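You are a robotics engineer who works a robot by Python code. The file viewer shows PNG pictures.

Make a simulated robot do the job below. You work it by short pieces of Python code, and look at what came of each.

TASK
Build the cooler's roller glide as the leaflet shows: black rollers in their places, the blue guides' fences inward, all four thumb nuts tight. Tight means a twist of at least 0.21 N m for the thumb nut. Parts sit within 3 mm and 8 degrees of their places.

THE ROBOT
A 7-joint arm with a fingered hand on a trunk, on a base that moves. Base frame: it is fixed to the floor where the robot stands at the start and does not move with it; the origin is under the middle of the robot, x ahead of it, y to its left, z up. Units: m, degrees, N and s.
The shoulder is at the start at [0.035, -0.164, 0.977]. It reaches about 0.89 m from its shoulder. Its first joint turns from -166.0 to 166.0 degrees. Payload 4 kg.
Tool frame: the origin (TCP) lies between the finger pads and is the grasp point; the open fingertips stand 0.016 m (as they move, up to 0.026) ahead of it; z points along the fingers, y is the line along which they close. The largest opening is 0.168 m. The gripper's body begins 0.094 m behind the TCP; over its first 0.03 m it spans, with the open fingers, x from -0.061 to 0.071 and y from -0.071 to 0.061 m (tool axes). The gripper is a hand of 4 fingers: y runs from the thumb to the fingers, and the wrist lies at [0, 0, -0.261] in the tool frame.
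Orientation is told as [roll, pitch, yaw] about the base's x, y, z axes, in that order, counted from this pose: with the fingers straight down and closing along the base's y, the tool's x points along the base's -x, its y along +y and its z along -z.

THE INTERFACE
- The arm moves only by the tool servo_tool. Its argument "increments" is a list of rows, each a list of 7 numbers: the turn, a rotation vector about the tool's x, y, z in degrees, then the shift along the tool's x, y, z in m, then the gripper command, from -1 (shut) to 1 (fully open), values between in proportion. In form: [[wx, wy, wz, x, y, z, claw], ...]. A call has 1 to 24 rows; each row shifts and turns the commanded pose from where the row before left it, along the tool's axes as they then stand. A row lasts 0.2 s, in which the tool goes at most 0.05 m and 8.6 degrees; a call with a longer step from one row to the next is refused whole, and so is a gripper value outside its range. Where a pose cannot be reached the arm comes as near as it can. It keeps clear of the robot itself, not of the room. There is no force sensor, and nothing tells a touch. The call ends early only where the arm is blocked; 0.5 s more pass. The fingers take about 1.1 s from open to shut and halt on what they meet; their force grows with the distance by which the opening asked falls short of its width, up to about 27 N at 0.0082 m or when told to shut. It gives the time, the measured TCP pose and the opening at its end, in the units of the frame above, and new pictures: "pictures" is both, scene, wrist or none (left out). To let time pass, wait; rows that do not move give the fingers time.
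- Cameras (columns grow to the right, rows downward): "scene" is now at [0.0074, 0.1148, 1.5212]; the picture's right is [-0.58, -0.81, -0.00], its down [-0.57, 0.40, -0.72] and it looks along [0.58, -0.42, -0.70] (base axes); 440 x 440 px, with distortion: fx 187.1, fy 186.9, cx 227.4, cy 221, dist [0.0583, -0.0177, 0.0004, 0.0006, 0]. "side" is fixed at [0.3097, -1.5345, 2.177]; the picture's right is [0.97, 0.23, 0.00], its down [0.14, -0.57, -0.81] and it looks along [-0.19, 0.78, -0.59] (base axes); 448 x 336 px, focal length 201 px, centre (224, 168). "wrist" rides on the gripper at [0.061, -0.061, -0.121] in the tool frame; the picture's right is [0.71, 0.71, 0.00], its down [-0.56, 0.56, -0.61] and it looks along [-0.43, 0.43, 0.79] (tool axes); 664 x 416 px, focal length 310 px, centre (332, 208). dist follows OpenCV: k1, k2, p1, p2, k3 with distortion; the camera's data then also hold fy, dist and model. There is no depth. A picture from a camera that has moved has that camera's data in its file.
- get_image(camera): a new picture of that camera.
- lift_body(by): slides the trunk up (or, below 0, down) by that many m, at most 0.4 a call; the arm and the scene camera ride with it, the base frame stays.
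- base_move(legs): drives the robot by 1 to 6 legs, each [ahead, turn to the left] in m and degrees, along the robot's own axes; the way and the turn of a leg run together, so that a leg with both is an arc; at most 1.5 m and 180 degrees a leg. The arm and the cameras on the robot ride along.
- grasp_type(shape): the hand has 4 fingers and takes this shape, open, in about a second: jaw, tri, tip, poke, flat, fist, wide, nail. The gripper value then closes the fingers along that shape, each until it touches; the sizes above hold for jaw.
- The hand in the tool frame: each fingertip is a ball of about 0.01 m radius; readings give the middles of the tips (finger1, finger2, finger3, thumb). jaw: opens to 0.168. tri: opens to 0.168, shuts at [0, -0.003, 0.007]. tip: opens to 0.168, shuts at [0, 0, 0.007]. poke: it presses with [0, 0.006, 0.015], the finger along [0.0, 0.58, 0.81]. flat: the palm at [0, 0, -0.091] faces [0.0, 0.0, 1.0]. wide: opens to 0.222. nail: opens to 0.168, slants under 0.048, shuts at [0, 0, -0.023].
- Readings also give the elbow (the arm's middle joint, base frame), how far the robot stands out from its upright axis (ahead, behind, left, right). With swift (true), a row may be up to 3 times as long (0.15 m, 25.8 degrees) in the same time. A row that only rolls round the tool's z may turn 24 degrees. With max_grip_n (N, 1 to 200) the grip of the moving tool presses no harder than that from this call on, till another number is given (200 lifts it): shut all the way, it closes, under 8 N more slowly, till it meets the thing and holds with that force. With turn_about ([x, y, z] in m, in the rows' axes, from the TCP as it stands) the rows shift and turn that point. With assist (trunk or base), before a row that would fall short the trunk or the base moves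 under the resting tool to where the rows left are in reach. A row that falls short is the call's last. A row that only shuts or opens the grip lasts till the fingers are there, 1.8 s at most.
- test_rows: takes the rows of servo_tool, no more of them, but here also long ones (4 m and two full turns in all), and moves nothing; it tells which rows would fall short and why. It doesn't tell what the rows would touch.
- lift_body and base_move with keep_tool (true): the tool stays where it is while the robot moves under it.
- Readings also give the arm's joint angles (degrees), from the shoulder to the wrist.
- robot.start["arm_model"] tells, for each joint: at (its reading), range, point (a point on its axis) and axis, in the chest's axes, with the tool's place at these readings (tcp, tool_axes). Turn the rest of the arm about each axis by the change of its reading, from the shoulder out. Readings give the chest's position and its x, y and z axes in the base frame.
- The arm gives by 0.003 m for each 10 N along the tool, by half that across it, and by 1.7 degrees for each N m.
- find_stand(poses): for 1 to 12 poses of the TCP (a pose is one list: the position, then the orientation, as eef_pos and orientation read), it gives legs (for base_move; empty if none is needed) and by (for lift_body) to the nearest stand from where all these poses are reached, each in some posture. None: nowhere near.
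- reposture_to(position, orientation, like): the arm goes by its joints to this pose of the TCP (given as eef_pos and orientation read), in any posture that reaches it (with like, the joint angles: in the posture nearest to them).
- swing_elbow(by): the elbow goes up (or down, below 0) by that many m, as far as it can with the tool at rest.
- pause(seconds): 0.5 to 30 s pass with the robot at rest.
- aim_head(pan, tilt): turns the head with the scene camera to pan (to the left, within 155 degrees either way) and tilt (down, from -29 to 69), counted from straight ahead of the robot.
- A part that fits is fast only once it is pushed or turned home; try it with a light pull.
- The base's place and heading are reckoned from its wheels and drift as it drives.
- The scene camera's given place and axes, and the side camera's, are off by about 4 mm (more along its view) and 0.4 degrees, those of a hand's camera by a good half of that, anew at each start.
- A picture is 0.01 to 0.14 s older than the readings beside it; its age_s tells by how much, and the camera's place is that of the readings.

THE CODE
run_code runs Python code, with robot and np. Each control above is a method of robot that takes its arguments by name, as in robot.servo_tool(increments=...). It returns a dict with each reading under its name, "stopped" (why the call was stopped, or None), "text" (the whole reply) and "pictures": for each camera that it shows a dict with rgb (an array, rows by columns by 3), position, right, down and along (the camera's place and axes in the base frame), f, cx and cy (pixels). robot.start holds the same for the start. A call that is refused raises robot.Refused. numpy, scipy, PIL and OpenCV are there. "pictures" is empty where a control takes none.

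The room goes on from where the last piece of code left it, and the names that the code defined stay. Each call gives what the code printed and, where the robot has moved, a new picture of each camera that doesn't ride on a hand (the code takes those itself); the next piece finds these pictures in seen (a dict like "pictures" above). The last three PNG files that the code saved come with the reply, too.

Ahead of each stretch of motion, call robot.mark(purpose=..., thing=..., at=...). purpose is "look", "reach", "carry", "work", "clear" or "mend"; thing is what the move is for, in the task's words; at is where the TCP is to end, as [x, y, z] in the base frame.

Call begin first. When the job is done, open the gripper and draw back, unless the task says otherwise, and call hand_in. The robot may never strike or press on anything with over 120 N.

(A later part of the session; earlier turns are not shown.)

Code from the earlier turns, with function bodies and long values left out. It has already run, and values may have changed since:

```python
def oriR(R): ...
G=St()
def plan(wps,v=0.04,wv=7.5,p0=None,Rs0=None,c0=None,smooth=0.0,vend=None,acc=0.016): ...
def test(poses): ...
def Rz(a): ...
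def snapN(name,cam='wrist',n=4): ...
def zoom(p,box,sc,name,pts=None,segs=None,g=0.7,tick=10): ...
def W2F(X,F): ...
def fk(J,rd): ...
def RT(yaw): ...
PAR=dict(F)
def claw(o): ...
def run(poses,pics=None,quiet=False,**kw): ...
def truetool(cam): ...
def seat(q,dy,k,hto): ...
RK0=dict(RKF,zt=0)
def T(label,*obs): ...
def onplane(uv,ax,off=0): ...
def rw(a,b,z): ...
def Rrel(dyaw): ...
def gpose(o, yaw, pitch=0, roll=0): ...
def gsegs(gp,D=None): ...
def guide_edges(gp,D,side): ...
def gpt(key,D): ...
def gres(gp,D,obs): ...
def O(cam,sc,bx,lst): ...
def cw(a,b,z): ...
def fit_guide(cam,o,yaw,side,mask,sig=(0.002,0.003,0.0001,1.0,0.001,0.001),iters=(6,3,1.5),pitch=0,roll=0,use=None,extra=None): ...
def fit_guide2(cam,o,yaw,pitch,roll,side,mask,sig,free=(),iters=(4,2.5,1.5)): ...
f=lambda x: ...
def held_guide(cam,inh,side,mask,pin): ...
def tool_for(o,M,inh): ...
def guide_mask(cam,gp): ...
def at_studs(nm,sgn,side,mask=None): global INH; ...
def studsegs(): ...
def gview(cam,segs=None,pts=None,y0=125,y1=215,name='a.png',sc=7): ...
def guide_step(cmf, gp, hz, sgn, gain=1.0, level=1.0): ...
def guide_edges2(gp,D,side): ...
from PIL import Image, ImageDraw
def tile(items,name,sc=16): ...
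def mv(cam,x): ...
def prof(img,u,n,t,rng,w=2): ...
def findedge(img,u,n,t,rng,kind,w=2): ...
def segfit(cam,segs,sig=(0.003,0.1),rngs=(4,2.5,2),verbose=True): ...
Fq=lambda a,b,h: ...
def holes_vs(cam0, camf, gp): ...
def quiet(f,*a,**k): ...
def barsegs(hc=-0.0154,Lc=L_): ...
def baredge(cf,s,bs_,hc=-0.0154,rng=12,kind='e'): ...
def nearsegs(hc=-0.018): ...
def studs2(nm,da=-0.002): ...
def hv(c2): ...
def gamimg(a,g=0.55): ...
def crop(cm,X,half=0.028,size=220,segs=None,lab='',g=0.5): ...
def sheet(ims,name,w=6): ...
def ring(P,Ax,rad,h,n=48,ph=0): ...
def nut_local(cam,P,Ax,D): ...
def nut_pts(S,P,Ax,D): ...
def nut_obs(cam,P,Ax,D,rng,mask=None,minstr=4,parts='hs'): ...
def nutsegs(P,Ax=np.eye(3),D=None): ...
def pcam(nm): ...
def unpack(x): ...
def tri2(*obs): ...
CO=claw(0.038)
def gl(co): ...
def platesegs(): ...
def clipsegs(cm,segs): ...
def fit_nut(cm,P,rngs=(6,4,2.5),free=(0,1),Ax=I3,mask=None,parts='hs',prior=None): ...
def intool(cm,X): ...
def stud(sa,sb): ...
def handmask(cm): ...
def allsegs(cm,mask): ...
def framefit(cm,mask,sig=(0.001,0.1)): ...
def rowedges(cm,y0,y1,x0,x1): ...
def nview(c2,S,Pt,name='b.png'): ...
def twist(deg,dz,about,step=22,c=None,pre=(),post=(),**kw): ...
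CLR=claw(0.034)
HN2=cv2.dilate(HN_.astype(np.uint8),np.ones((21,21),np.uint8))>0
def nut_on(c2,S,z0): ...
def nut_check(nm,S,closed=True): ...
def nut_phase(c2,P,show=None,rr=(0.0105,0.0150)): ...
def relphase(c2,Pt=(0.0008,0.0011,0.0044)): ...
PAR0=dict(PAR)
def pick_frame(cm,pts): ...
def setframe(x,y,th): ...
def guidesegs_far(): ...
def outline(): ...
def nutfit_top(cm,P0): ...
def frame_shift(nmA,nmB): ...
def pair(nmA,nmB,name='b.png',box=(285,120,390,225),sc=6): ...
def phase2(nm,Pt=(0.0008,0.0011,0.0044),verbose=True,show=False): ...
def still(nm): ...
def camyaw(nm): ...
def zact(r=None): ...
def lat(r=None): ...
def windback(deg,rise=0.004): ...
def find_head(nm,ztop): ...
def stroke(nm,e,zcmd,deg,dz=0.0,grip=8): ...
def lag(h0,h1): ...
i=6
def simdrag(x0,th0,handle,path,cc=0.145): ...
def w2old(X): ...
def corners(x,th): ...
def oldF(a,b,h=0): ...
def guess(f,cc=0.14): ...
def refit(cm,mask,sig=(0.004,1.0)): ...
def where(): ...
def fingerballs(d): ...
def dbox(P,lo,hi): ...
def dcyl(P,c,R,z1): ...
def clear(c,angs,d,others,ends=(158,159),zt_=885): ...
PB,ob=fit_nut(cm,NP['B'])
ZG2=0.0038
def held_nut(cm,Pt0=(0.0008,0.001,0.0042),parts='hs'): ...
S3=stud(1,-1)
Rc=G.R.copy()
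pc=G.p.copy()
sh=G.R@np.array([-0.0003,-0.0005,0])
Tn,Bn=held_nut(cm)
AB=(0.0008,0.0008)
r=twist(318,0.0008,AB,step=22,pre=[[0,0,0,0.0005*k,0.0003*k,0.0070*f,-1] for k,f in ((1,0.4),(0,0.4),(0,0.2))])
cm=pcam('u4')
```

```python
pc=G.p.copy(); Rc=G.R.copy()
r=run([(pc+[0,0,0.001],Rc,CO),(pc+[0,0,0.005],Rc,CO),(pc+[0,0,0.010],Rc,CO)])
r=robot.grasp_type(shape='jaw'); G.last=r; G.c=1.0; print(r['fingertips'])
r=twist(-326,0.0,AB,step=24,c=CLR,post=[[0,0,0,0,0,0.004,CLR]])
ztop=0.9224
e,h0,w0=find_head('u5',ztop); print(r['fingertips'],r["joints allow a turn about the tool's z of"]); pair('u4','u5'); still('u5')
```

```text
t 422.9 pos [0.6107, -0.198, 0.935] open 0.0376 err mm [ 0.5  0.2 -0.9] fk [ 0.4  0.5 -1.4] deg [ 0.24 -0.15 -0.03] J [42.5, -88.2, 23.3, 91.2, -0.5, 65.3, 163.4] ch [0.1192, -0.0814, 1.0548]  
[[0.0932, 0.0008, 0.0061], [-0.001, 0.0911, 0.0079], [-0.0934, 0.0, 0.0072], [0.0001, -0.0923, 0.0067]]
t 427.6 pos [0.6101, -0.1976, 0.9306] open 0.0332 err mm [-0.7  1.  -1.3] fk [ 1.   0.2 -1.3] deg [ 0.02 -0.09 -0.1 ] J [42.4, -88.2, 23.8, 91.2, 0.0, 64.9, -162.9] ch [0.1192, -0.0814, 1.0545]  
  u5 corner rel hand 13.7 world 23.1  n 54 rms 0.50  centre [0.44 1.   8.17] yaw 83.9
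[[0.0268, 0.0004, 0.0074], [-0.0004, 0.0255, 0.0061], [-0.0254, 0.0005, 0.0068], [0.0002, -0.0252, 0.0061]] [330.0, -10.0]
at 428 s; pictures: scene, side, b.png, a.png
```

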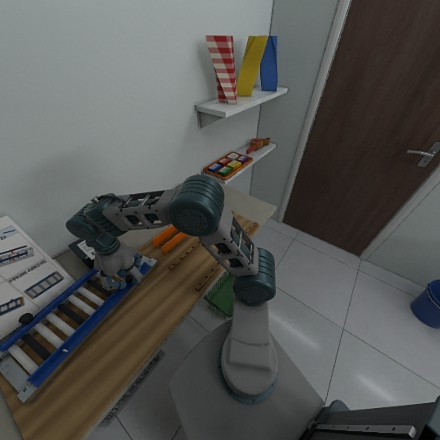

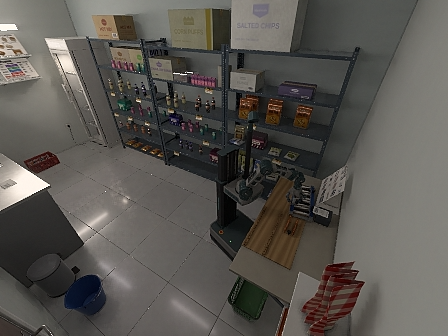

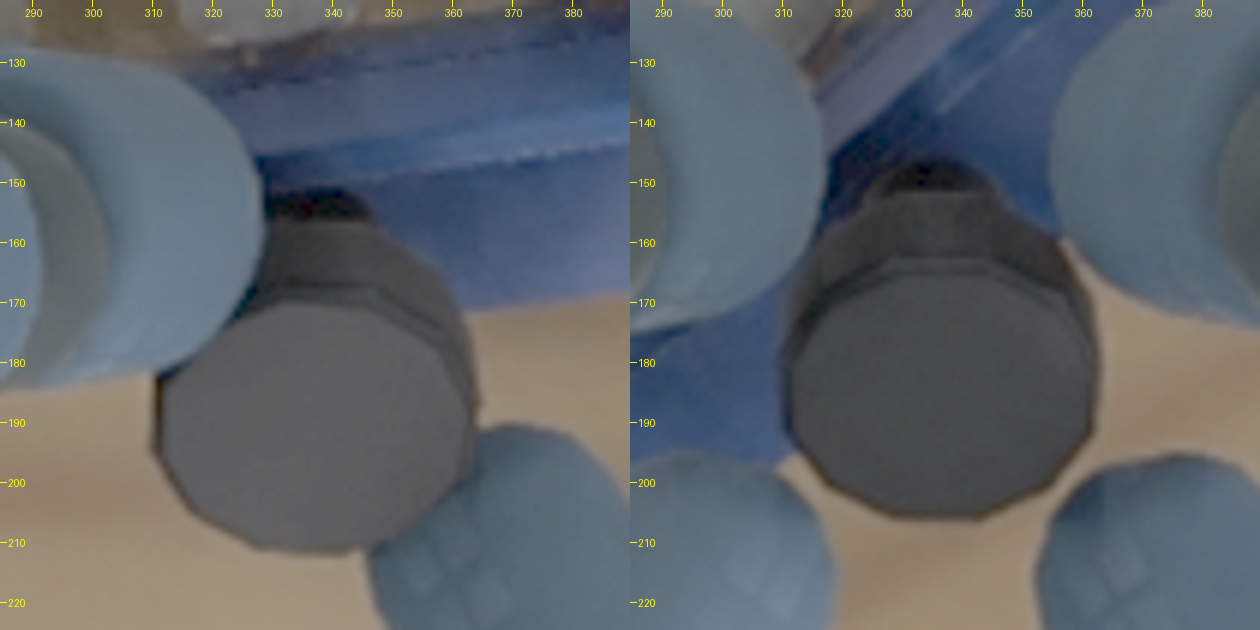

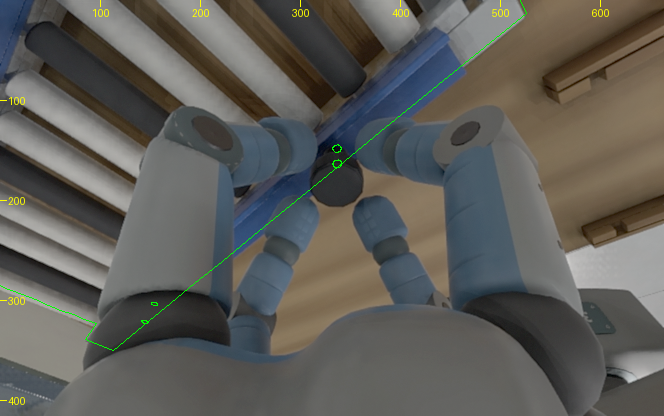

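```python
AB=(0.0006,0.0008)
h1_,w1_=stroke('u2b',e,0.9270,327); ztop-=0.0009; print('  LAG',round(lag(h0,h1_),1))
for i,zc in ((3,0.9264),(4,0.9260)):
    assert zact()>0.9238
    r=windback(327); e,h0,w0=find_head('u%da'%i,ztop)
    h1_,w1_=stroke('u%db'%i,e,zc,327); ztop-=0.0009; print('  LAG',round(lag(h0,h1_),1))
pair('u%da'%i,'u%db'%i); still('u%db'%i)
```

```text
t 433.2 pos [0.6115, -0.1985, 0.9238] open 0.0228 err mm [ 1.1 -0.3 -3.2] fk [ 0.7  0.5 -3.2] deg [-0.19  0.08  0.05] J [41.7, -87.9, 23.8, 92.2, 0.4, 64.1, 164.0] ch [0.1193, -0.0823, 1.0525]  
  u2b corner rel hand 16.0 world 28.8  n 38 rms 0.81  centre [0.37 1.93 4.4 ] yaw 117.0
  z 0.9238 lat 0.9 [[0.0207, 0.0003, 0.0073], [0.0007, 0.0214, 0.0067], [-0.02, -0.0004, 0.006], [0.0001, -0.0203, 0.0065]]
  LAG 2.3
Traceback (most recent call last):
  File "code180", line 4, in <module>
    assert zact()>0.9238
           ^^^^^^^^^^^^^
AssertionError
at 433 s; pictures: scene, side
```

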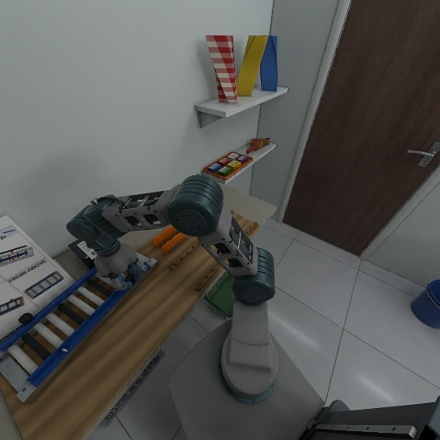

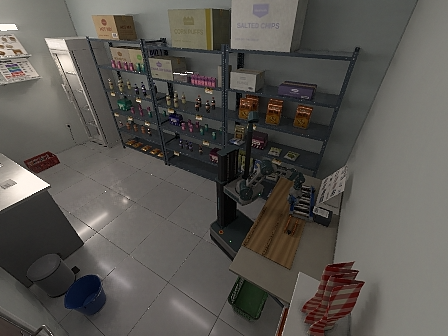

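```python
still('u2b'); A_=np.array(Image.open('a.png'))
for i,zc in ((3,0.9268),(4,0.9266),(5,0.9265)):
    assert zact()>0.9230
    r=windback(327,0.0045); e,h0,w0=find_head('u%da'%i,ztop)
    h1_,w1_=stroke('u%db'%i,e,zc,327); ztop-=0.0009; print('  LAG',round(lag(h0,h1_),1))
pair('u%da'%i,'u%db'%i); still('u%db'%i); Image.fromarray(np.concatenate([A_,np.array(Image.open('a.png'))],1)).save('a.png')
```

```text
t 437.6 pos [0.6113, -0.1973, 0.9296] open 0.0339 err mm [ 0.5  1.3 -1.9] fk [ 1.3 -0.6 -2.5] deg [-0.11  0.09 -0.28] J [42.5, -88.4, 24.2, 91.3, 0.2, 64.6, -162.8] ch [0.1199, -0.0822, 1.0562]  
  u3a corner rel hand 17.7 world 27.2  n 54 rms 0.39  centre [0.69 0.98 7.74] yaw 83.8
t 442.3 pos [0.6109, -0.1985, 0.9243] open 0.0225 err mm [ 0.5 -0.3 -2.5] fk [ 1.  -0.4 -2.4] deg [-0.09 -0.22 -0.17] J [43.8, -89.9, 24.9, 90.6, 0.3, 64.3, 164.2] ch [0.1191, -0.0827, 1.0533]  
  u3b corner rel hand 23.6 world 6.0  n 46 rms 0.92  centre [0.35 1.33 4.4 ] yaw 116.8
  z 0.9244 lat 0.9 [[0.0211, -0.0003, 0.0069], [0.0005, 0.0215, 0.0064], [-0.0199, 0.0001, 0.0059], [0.0002, -0.0204, 0.0073]]
  LAG 5.9
t 446.1 pos [0.6104, -0.1988, 0.9282] open 0.0327 err mm [-0.4 -0.2 -3.1] fk [ 0.8 -0.2 -1.5] deg [ 0.06  0.13 -0.01] J [41.9, -87.7, 23.8, 91.6, -0.2, 64.7, -162.8] ch [0.1193, -0.0824, 1.0556]  
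  u4a corner rel hand 25.5 world 5.1  n 54 rms 0.51  centre [0.85 0.95 8.64] yaw 83.9
t 451.0 pos [0.6116, -0.1986, 0.9239] open 0.0224 err mm [ 1.2 -0.4 -2.7] fk [ 2.2 -0.7 -4.1] deg [-0.02 -0.08 -0.18] J [37.7, -83.5, 21.4, 96.1, 0.1, 62.4, 164.1] ch [0.1203, -0.0825, 1.0528]  
  u4b corner rel hand 1.0 world 13.3  n 45 rms 0.81  centre [0.25 1.11 4.4 ] yaw 116.8
  z 0.9232 lat 1.8 [[0.0211, 0.0, 0.007], [0.0004, 0.0211, 0.007], [-0.0199, -0.0002, 0.0066], [0.0008, -0.0195, 0.0059]]
  LAG 5.5
t 455.1 pos [0.6107, -0.199, 0.9303] open 0.0328 err mm [-0.1 -0.4 -0.8] fk [ 1.4  0.3 -2.6] deg [ 0.18 -0.26 -0.02] J [41.1, -86.9, 22.8, 92.8, -0.3, 64.1, -162.7] ch [0.1201, -0.0824, 1.0528]  
  u5a corner rel hand 2.2 world 11.2  n 54 rms 0.58  centre [1.37 0.56 9.7 ] yaw 84.0
t 459.7 pos [0.6102, -0.1986, 0.9247] open 0.0235 err mm [-0.2 -0.4 -1.8] fk [ 0.9 -1.5 -1.6] deg [-0.06 -0.21 -0.07] J [37.1, -82.9, 20.8, 97.0, 0.2, 62.0, 163.9] ch [0.1196, -0.083, 1.0551]  
  u5b corner rel hand 1.5 world 13.8  n 49 rms 0.77  centre [ 1.67 -0.15  4.41] yaw 116.9
  z 0.9248 lat 1.0 [[0.0214, 0.0004, 0.007], [-0.0004, 0.0195, 0.0073], [-0.0202, 0.0001, 0.0068], [-0.0001, -0.0209, 0.0058]]
  LAG -0.7
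at 460 s; pictures: scene, side, b.png, a.png
```

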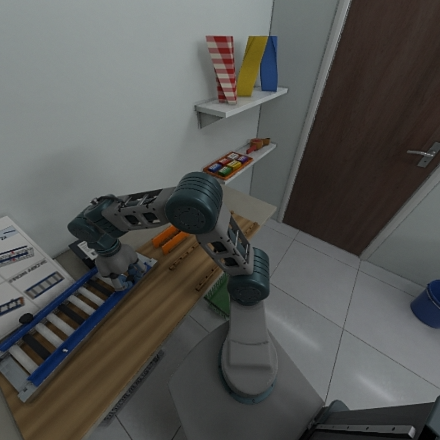

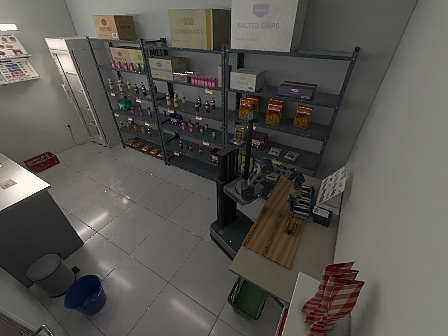

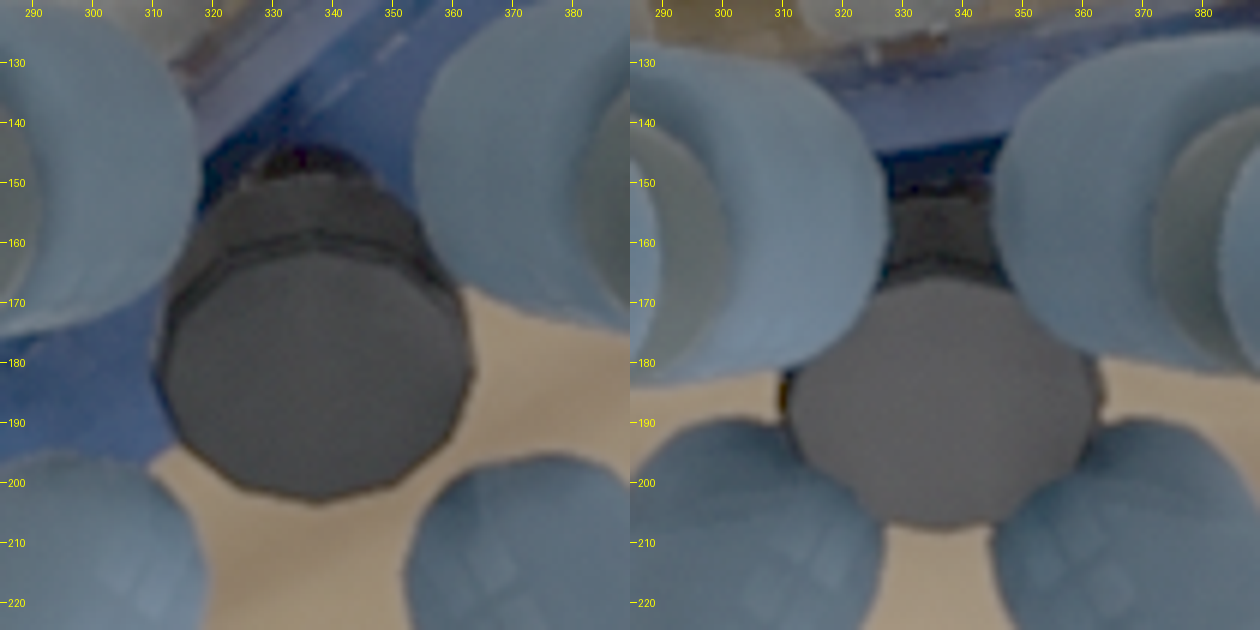

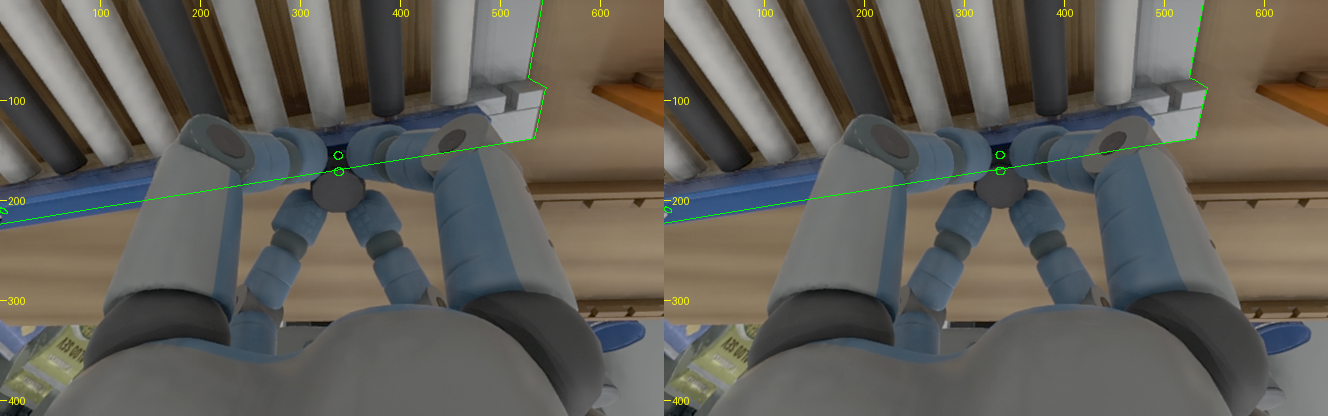

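```python
i=6
r=windback(327,0.0045); e,h0,w0=find_head('u%da'%i,ztop)
h1_,w1_=stroke('u%db'%i,e,0.9263,315); print('  LAG',round(lag(h0,h1_),1))
dz_=zact()-0.9225
r=twist(-61,0.0,AB,step=22,c=CLR,pre=[[0,0,0,0,0,-0.003,CLR]],post=[[0,0,0,0,0,0.003,CLR],[0,0,0,0,0,min(max(dz_,0),0.003),CLR]])
e,h0,w0=find_head('u7a',0.9180); print(np.round(e*1e3,2),zact()); pair('u6b','u7a'); still('u7a')
for end in ((0.1125,-0.083),(0.110,-0.088),(0.105,-0.085)):
    x,th=simdrag(w2old([PAR['x'],PAR['y']]),np.radians(PAR['th']-PAR0['th']),np.array([0.1125,-0.083]),np.linspace(w2old(S3),end,30),0.165); print(end,np.round(x*1e3),round(np.degrees(th),1),corners(x,th))
```

```text
t 463.3 pos [0.61, -0.1978, 0.93] open 0.0328 err mm [-0.8  0.8 -1. ] fk [ 0.6 -0.8 -2.7] deg [-0.14  0.19  0.03] J [41.3, -87.3, 23.4, 92.6, 0.2, 64.2, -163.0] ch [0.1203, -0.083, 1.056]  
  u6a corner rel hand 4.7 world 14.6  n 54 rms 0.57  centre [ 1.3   0.37 10.21] yaw 84.0
t 468.2 pos [0.611, -0.1989, 0.9255] open 0.0231 err mm [ 0.8 -0.8 -0.8] fk [ 1.8 -1.4 -1.2] deg [0.02 0.11 0.19] J [37.4, -83.1, 21.4, 96.3, -0.1, 62.4, 151.8] ch [0.12, -0.0831, 1.0561]  
  u6b corner rel hand 16.4 world 11.0  n 49 rms 0.55  centre [1.49 0.17 4.4 ] yaw 129.2
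  z 0.9253 lat 1.7 [[0.0202, -0.0002, 0.0063], [0.0003, 0.0212, 0.0067], [-0.02, 0.0002, 0.0062], [0.0006, -0.0192, 0.0051]]
  LAG 11.7
t 469.9 pos [0.6109, -0.1985, 0.9232] open 0.0324 err mm [ 1.7 -0.1 -0.3] fk [ 2.2 -0.1 -1.4] deg [-0.3   0.04 -0.23] J [39.7, -85.8, 22.8, 95.0, 0.6, 62.3, 91.0] ch [0.1206, -0.0817, 1.0568]  
  u7a corner rel hand 19.4 world 15.0  n 54 rms 0.56  centre [0.06 1.45 4.85] yaw -170.2
[0.06 1.45 4.85] 0.922641095085559
(0.1125, -0.083) [1. 1.] -0.6 [[-221, 96], [224, 91], [222, -93], [114, 83]]
(0.11, -0.088) [-0. -2.] -1.5 [[-220, 96], [224, 85], [219, -100], [114, 78]]
(0.105, -0.085) [-5.  1.] -1.5 [[-225, 99], [219, 88], [214, -97], [109, 81]]
at 470 s; pictures: scene, side, b.png, a.png
```

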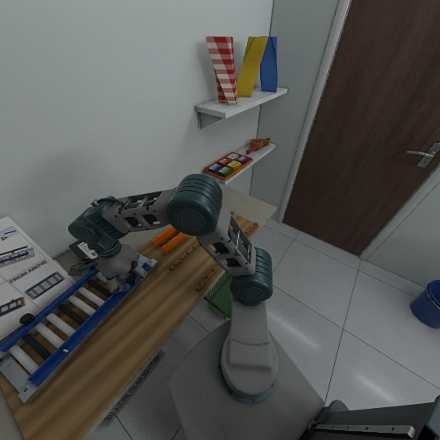

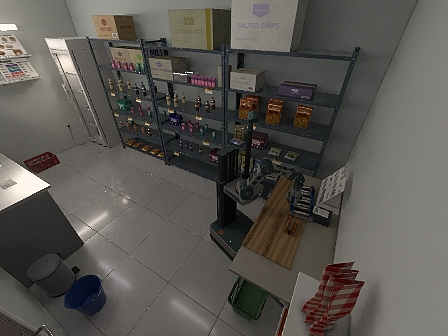

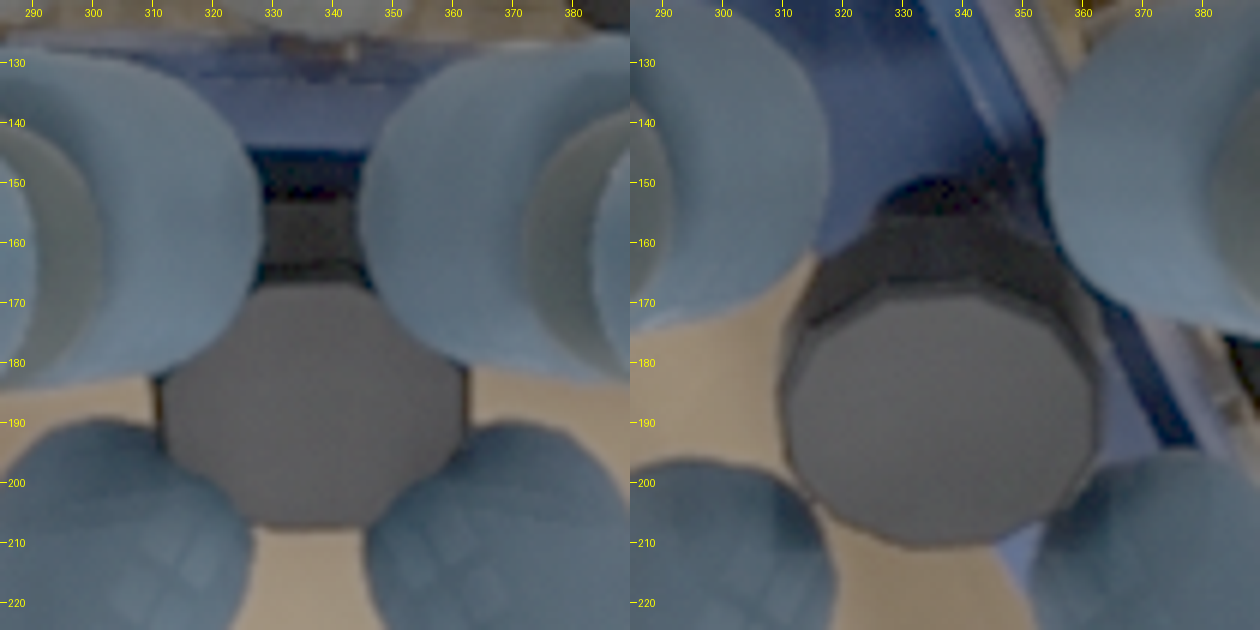

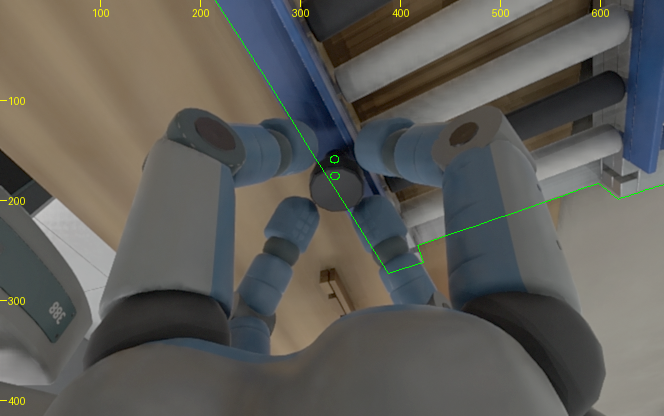

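```python
r=twist(7,0.0,AB,step=3.5,c=-1,pre=[[0,0,0,-0.0004,0.0004,0.0004,CLR],[0,0,0,0,0,0,-1]],max_grip_n=20)
snapN('u7b',n=3); phase2('u7b'); print(np.round(camyaw('u7b'),2),oriR(G.R)[2])
now=w2old(S3); goal=np.array([0.1125,-0.081]); d2=oldF(*goal)-oldF(*now); d2[2]=0; pc=G.p.copy(); Rc=G.R.copy(); xs,ths=w2old([PAR['x'],PAR['y']]),np.radians(PAR['th']-PAR0['th'])
robot.mark(purpose='mend',thing='frame',at=[float(v) for v in pc+d2])
r=run(plan([(pc+d2*0.5,Rz(-4.5)@Rc,-1)],v=0.008,wv=3,acc=0.003))
snapN('d3',n=3); print(r['fingertips'],lat(),zact()); phase2('d3')
x,th=simdrag(xs,ths,np.array([0.1125,-0.083]),np.linspace(now,now+(goal-now)*0.42,30),0.165); X=oldF(*x); setframe(X[0],X[1],PAR0['th']+np.degrees(th)); where()
cm=pcam('d3'); zoom(cm,(0,0,664,416),2,'a.png',segs=clipsegs(cm,outline()),g=0.6,tick=50)
```

```text
t 471.5 pos [0.6094, -0.1989, 0.9217] open 0.0238 err mm [ 0.4 -0.1 -1.4] fk [ 2.3  1.1 -1.7] deg [-0.19 -0.03  0.46] J [39.5, -85.6, 22.6, 95.4, 0.4, 62.0, 97.5] ch [0.1207, -0.0816, 1.0567]  
  u7b corner rel hand 23.4 world 12.6  n 44 rms 0.80  centre [0.11 1.75 4.4 ] yaw -176.6
[-176.61 -176.6  -176.54] -177.00000000000006
t 473.2 pos [0.5919, -0.1864, 0.9228] open 0.023 err mm [ 2.7 -5.  -0.3] fk [ 2.9 -4.2 -1.6] deg [-0.16 -0.61 -0.21] J [40.5, -89.3, 19.6, 99.7, 0.7, 60.1, 105.1] ch [0.1198, -0.0834, 1.0566]  
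[[0.0209, -0.001, 0.0067], [0.0, 0.0206, 0.0061], [-0.0177, 0.0002, 0.0045], [0.0002, -0.0184, 0.0059]] 0.005364254170040435 0.9221768373894401
  d3 corner rel hand 23.5 world 8.1  n 47 rms 0.98  centre [1.21 2.25 4.41] yaw 178.3
  frame off its first place [ 6.2 19.7] deg 4.89 FL,FR,NR corners, FR stud [[-223, 93], [220, 131], [236, -53], [111, 112]]
at 473 s; pictures: scene, side, a.png
```

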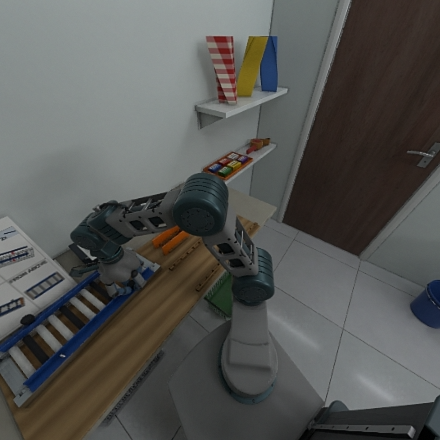

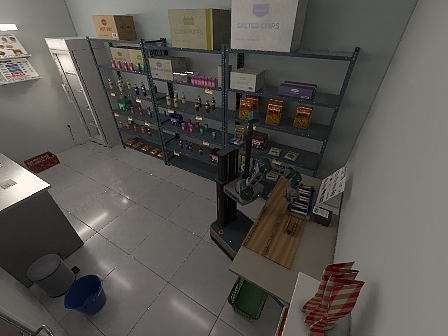

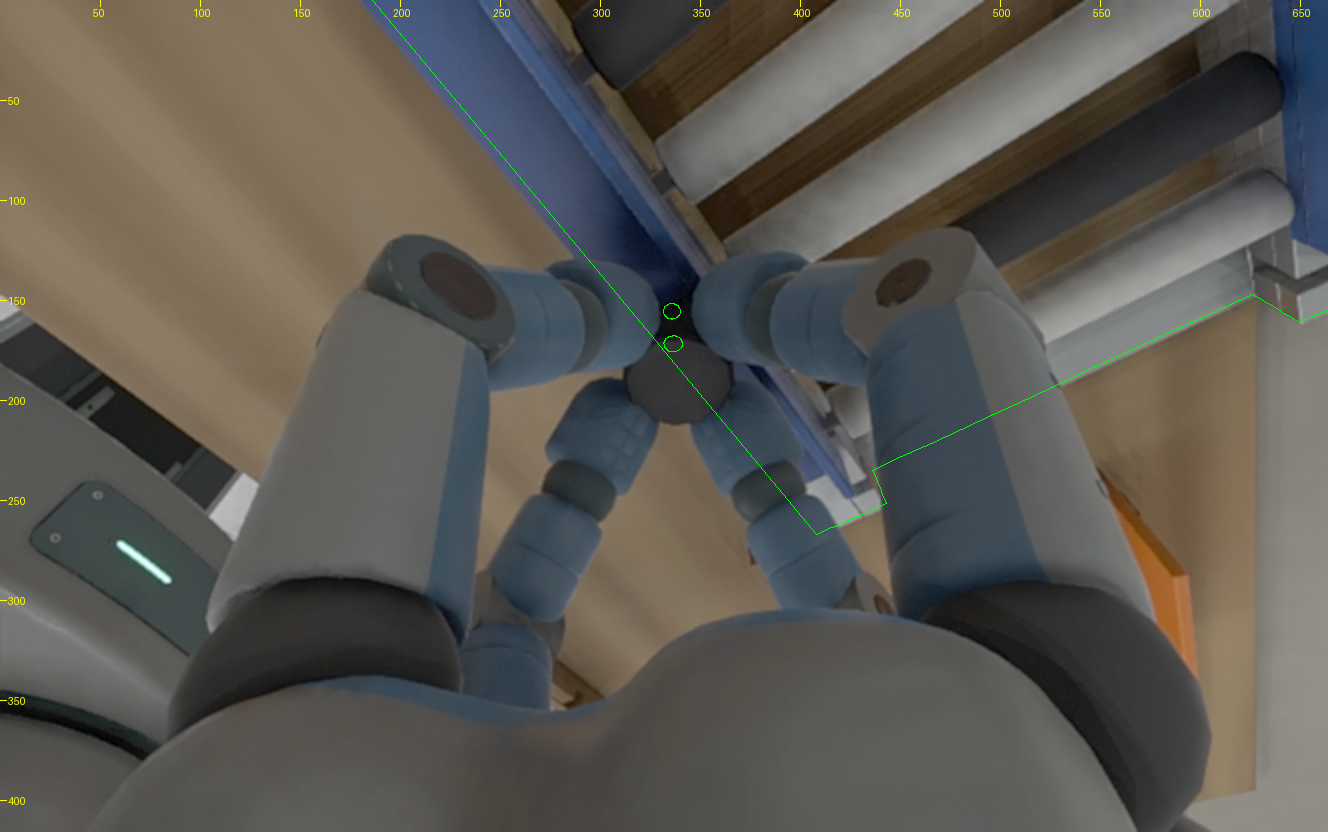

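```python
act=0.5*(np.array(r['eef_pos'])+fk(r['joint angles'],r)[0]); lagv=np.r_[(G.p-act)[:2]+[0.0013,-0.0002],0]
pE=pc+d2+lagv*0.8; RE=Rz(-10)@Rc
r=run(plan([(pE,RE,-1)],v=0.008,wv=3,acc=0.003)+[(pE,RE,-1),(pE-lagv*0.5,RE,-1),(pE-lagv*0.9,RE,-1)])
snapN('d4',n=3); print(r['fingertips'],lat(),zact()); phase2('d4')
x,th=simdrag(xs,ths,np.array([0.1125,-0.083]),np.linspace(now,goal,30),0.165); X=oldF(*x); setframe(X[0],X[1],PAR0['th']+np.degrees(th)); where()
assert lat()<0.004
robot.mark(purpose='work',thing='thumb nut',at=[float(v) for v in G.p])
r=twist(13,0.0,AB,step=3.5,c=-1,max_grip_n=24)
snapN('u8',n=4); print(r['fingertips'],zact()); phase2('u8'); pair('d4','u8'); print(np.round(camyaw('u8'),2),oriR(G.R)[2])
cm=pcam('u8'); zoom(cm,(0,0,664,416),2,'a.png',segs=clipsegs(cm,outline()),g=0.6,tick=50)
```

```text
t 475.6 pos [0.5724, -0.166, 0.9219] open 0.0225 err mm [ 2.7 -1.5 -1.2] fk [ 2.7 -1.1  0.1] deg [ 0.05 -0.61 -0.32] J [40.8, -92.8, 17.0, 103.4, 0.3, 59.0, 114.3] ch [0.1192, -0.0821, 1.0577]  
[[0.0217, 0.0003, 0.007], [0.0005, 0.0231, 0.0077], [-0.0177, 0.0002, 0.0045], [0.0005, -0.0168, 0.0054]] 0.003014236221000132 0.9225386271016811
  d4 corner rel hand 26.0 world 4.6  n 54 rms 1.14  centre [2.11 3.23 4.41] yaw 172.6
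  frame off its first place [0.3 2.5] deg -0.26 FL,FR,NR corners, FR stud [[-222, 96], [223, 94], [222, -91], [113, 85]]
t 477.1 pos [0.5727, -0.1656, 0.922] open 0.0224 err mm [ 2.8 -1.2 -1.1] fk [ 3.  -1.4 -0.2] deg [ 0.08 -0.37  0.53] J [40.4, -92.3, 17.0, 103.4, 0.1, 59.2, 126.5] ch [0.1196, -0.0821, 1.0576]  
[[0.0203, -0.0004, 0.0075], [0.0005, 0.0231, 0.0077], [-0.0176, -0.0002, 0.0047], [0.0005, -0.0168, 0.0054]] 0.9224425143537334
  u8 corner rel hand 0.8 world 27.0  n 54 rms 1.01  centre [2.25 3.27 4.4 ] yaw 160.5
[160.54 160.6  160.53] 160.0
at 477 s; pictures: scene, side, b.png, a.png
```

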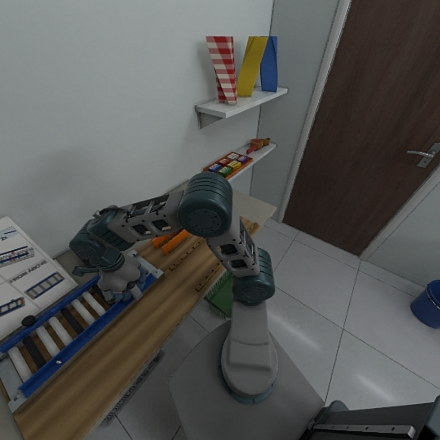

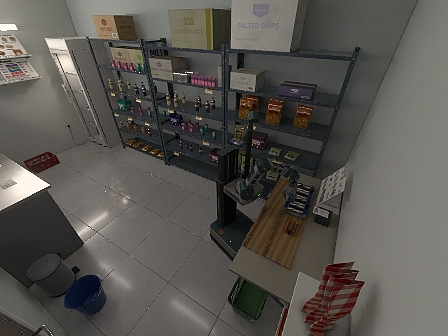

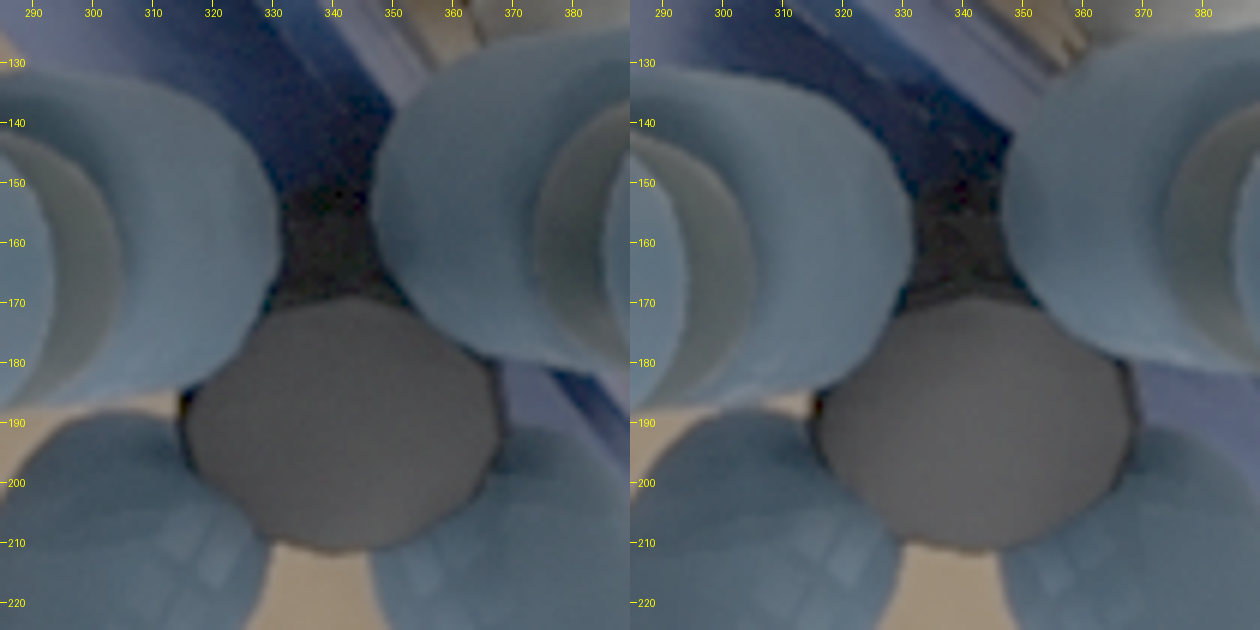

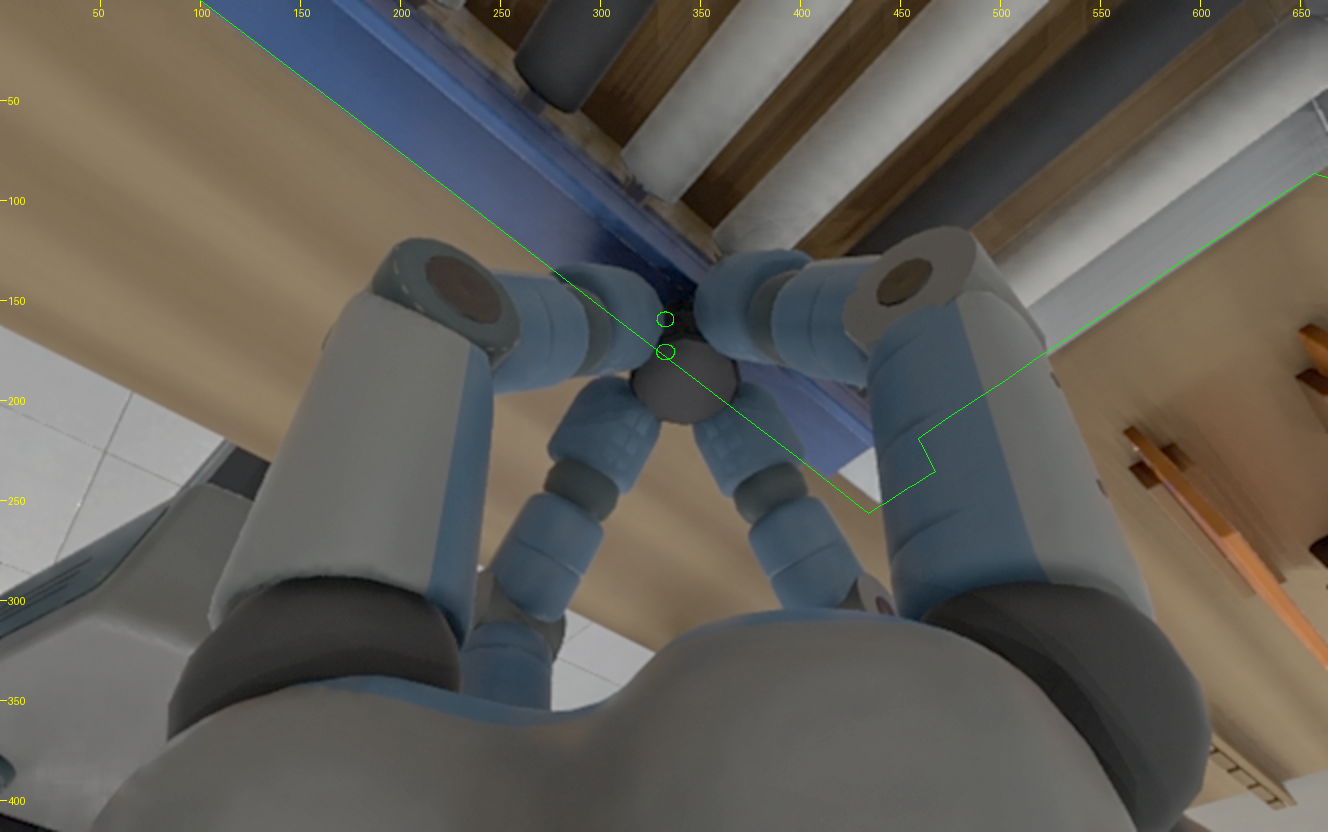

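```python
robot.mark(purpose='clear',thing='thumb nut',at=[float(v) for v in G.p+[0,0,0.03]])
r=run([(G.p+[0.002,-0.001,0],G.R.copy(),claw(0.042))])
snapN('u9',n=3); print(np.round(camyaw('u9'),2),oriR(G.R)[2]); cm=pcam('u9'); tp,tR=truetool(cm); ph,wd,P=phase2('u9',(0.003,0.003,tp[2]-0.918)); pair('u8','u9')
dd=P-stud(1,-1); print(dd[:2]); setframe(PAR['x']+dd[0]*0.7,PAR['y']+dd[1],PAR['th']+np.degrees(dd[0]*0.3/0.1125)); refit(cm,HN2)
zoom(cm,(0,0,664,416),2,'a.png',segs=clipsegs(cm,outline()),g=0.6,tick=50)
```

```text
t 478.0 pos [0.5717, -0.1649, 0.9214] open 0.0445 err mm [-0.2  0.5 -1.7] fk [ 0.5  0.1 -1.6] deg [ 0.14  0.05 -0.02] J [40.2, -91.9, 17.4, 103.2, -0.3, 59.4, 127.2] ch [0.119, -0.0817, 1.0576]  
[159.97 160.   159.98] 160.0
  u9 corner rel hand 2.7 world 28.0  n 54 rms 0.64  centre [2.49 4.24 3.41] yaw 160.0
[ 0.0016 -0.0044]
  frame off its first place [2.2 4.9] deg 0.71 FL,FR,NR corners, FR stud [[-221, 95], [223, 100], [226, -85], [114, 89]]
  n 5 mad px 0.02
at 478 s; pictures: scene, side, b.png, a.png
```

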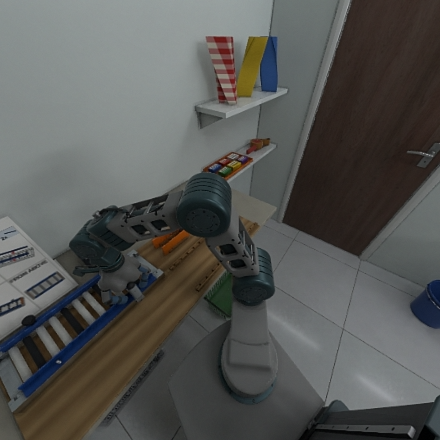

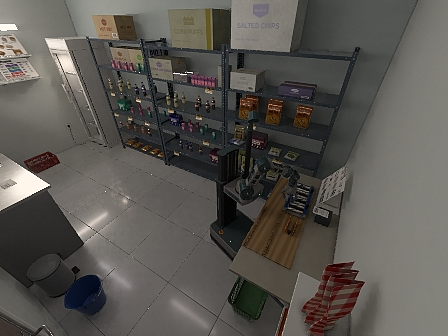

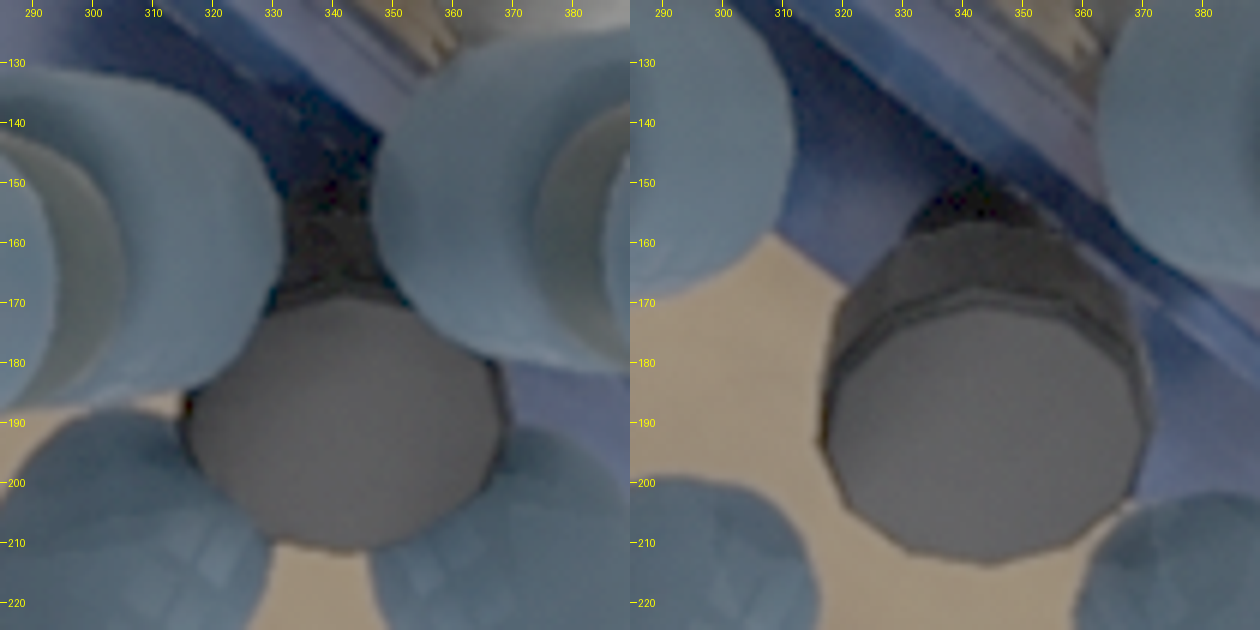

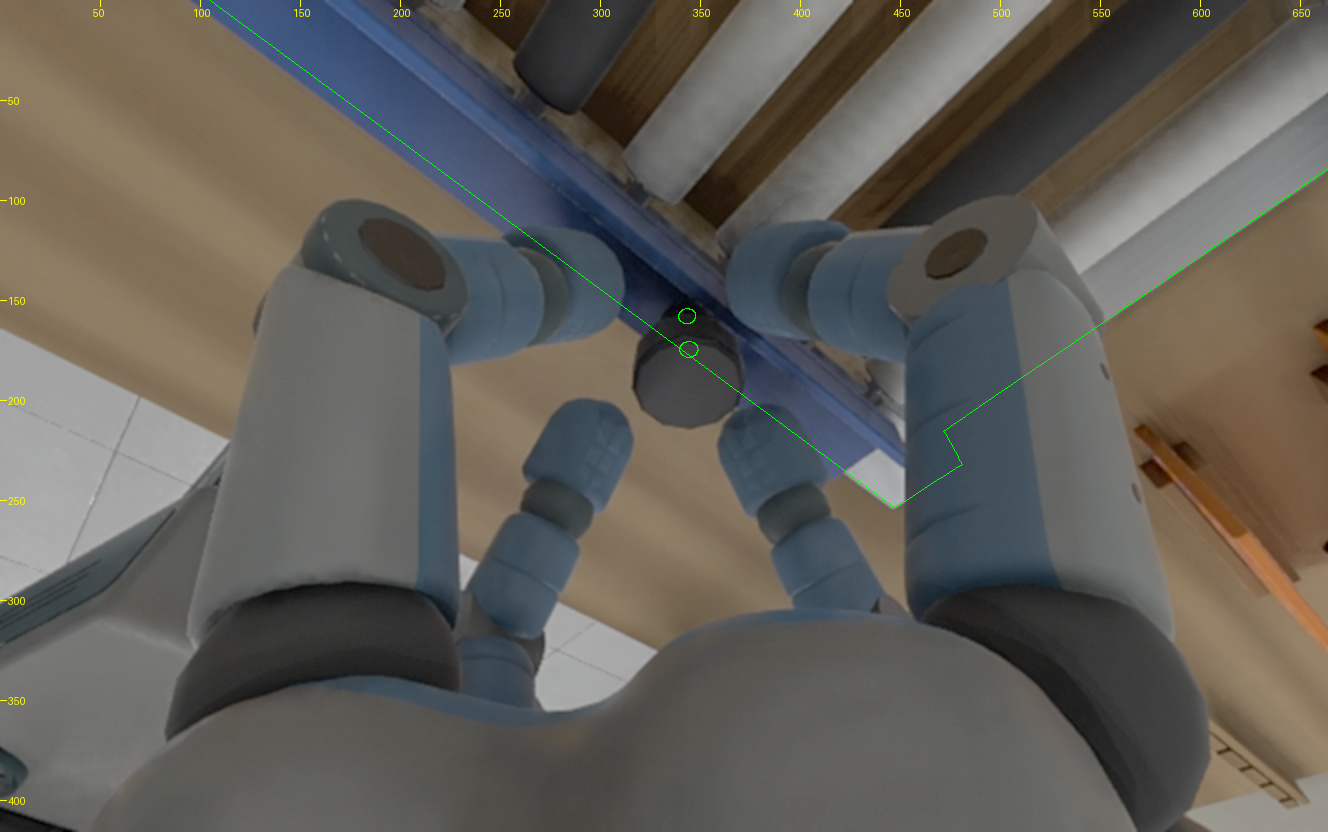

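```python
robot.mark(purpose='work',thing='thumb nut',at=[float(v) for v in G.p])
r=twist(10,0.0,AB,step=3.5,c=-1,pre=[[0,0,0,0.0017,0.0031,-0.0004,CLR],[0,0,0,0,0,0,CLR],[0,0,0,0,0,0,-1]],max_grip_n=200)
snapN('u10',n=3); phase2('u10'); y1=np.mean(camyaw('u10')); print(r['fingertips'])
robot.mark(purpose='clear',thing='thumb nut',at=[float(v) for v in G.p+[0,0,0.03]])
r=run([(G.p.copy(),G.R.copy(),CO)])
snapN('u11',n=3); phase2('u11'); y2=np.mean(camyaw('u11')); print('lag',y1-oriR(G.R)[2],'spring-back',y1-y2,'N m',(y1-y2)/1.7); pair('u10','u11')
```

```text
t 480.4 pos [0.5743, -0.1693, 0.9213] open 0.0331 err mm [ 1.7 -0.4 -2.2] fk [ 0.7 -0.1 -2.7] deg [0.14 0.27 0.96] J [40.0, -91.1, 17.4, 103.3, -0.4, 59.5, 135.7] ch [0.1194, -0.0818, 1.0576]  
  u10 corner rel hand 12.0 world 28.1  n 38 rms 0.72  centre [-0.45  1.1   4.41] yaw 151.0
[[0.0197, 0.0002, 0.0039], [0.0008, 0.0193, 0.0041], [-0.0194, 0.0001, 0.0039], [0.0007, -0.0215, 0.0046]]
t 482.2 pos [0.5725, -0.1691, 0.9214] open 0.0372 err mm [-0.1 -0.2 -2.1] fk [ 0.8 -0.  -1.1] deg [ 0.19  0.06 -0.05] J [40.0, -91.1, 17.2, 103.3, -0.4, 59.5, 136.7] ch [0.1191, -0.0818, 1.0577]  
  u11 corner rel hand 10.7 world 25.9  n 54 rms 0.45  centre [0.03 0.33 4.4 ] yaw 149.9
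lag 0.9620434645232763 spring-back 1.0156358756193242 N m 0.5974328680113672
at 482 s; pictures: scene, side, b.png
```

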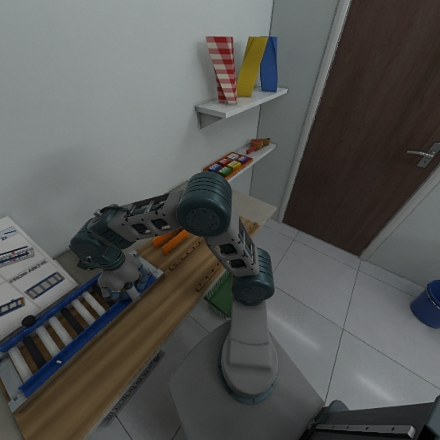

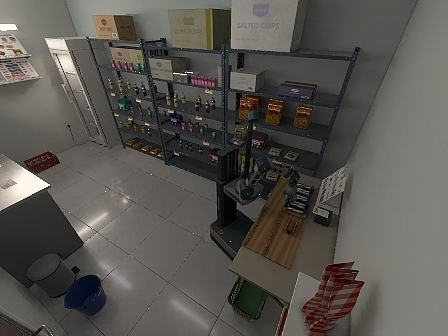

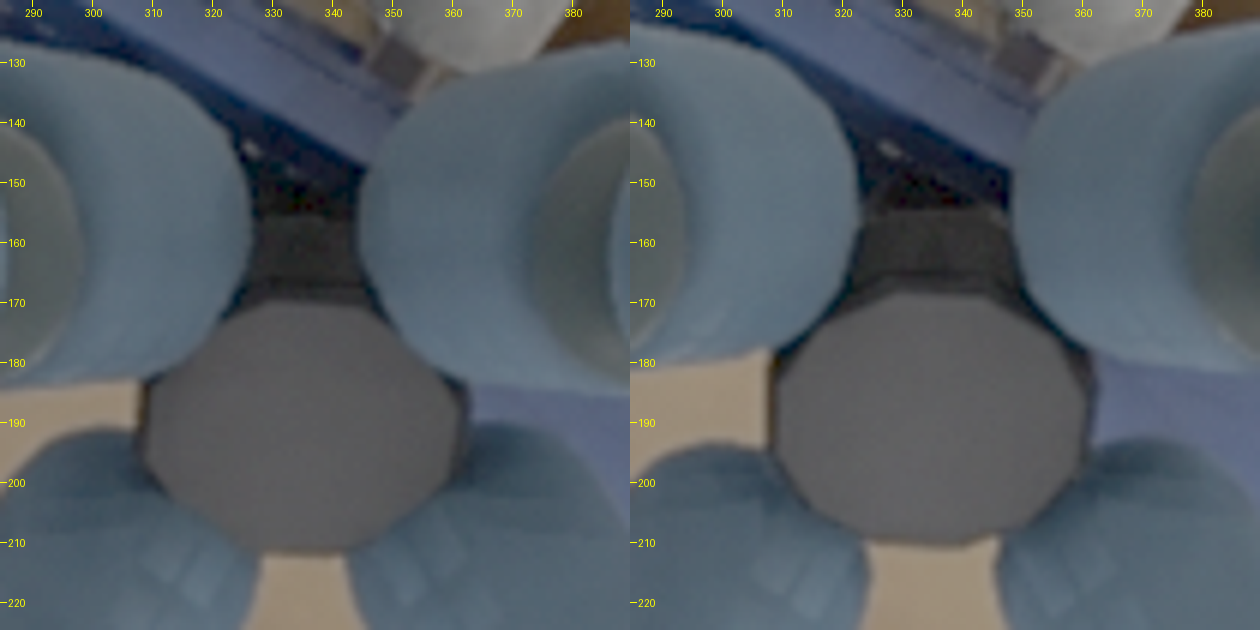

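```python
pc=G.p.copy(); Rc=G.R.copy(); RB_=RT(-16.35); pB=PB+[0,0,ZG2]; CW=claw(0.046)
up_=[(pc+[0,0,z],Rc,CW) for z in (0.001,0.008,0.022)]
def travel(wv):
    return plan([(np.r_[pc[:2],0.960],Rc,CW),(np.r_[pB[:2]*0.5+pc[:2]*0.5,0.964],RT(-113),CW),(np.r_[pB[:2],0.955],RB_,CW)],p0=up_[-1][0],Rs0=Rc,c0=CW,smooth=0.015,wv=wv)
ps=travel(14)
for p,R,c_ in ps[::2]: print(np.round(np.ravel(W2F(p,RK0))*1e3),np.round(oriR(R),1),round(c_,2))
t_=test(up_+ps); assert 'every row' in t_['text']
robot.mark(purpose='reach',thing='thumb nut',at=[float(v) for v in pB])
try: r=run(up_+ps)
except robot.Refused as e:
    print('refused',e); r=run(up_+travel(8.4))
r=robot.grasp_type(shape='tip'); G.last=r; G.c=1.0; print(r['fingertips'])
snapN('nB0',n=3); cm=pcam('nB0'); PB,ob=fit_nut(cm,PB); print(np.round(intool(cm,PB)*1e3,1))
zoom(cm,(0,0,664,416),2,'a.png',segs=clipsegs(cm,nutsegs(PB)+platesegs()+outline()),g=0.6,tick=50)
```

```text
[-155.   77.  960.] [  0.    0.  150.4] -0.45
[-116.   89.  961.] [  0.    0.  175.2] -0.45
[-73. 104. 962.] [   0.     0.  -157.1] -0.45
[-29. 118. 963.] [   0.     0.  -129.5] -0.45
[ 15. 132. 963.] [   0.     0.  -101.8] -0.45
[ 59. 146. 960.] [  0.    0.  -74.2] -0.45
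[102. 161. 958.] [  0.    0.  -46.6] -0.45
[142. 173. 956.] [  0.    0.  -21.8] -0.45
every row is in reach
fingertips at the last pose, as now bent (base frame): [[0.561, -0.485, 0.949], [0.588, -0.471, 0.949], [0.603, -0.497, 0.949], [0.576, -0.513, 0.949]]
refused row 5 steps farther than a row can; nothing moved
t 489.2 pos [0.5816, -0.4918, 0.953] open 0.0465 err mm [-0.3 -1.  -2. ] fk [-0.3 -1.8 -1.5] deg [-0.21 -0.1  -0.23] J [52.6, -60.2, 32.2, 73.7, 0.5, 73.9, -101.1] ch [0.1194, -0.0829, 1.0555]  
[[0.1166, 0.0005, -0.0056], [0.0002, 0.0914, 0.0069], [-0.1162, -0.0003, -0.0064], [0.0001, -0.0929, 0.0066]]
  nut fit n 16 mad 0.16 rack [151.2 176.3 887.2]
[ 0.1  0.2 66.2]
at 490 s; pictures: scene, side, a.png
```

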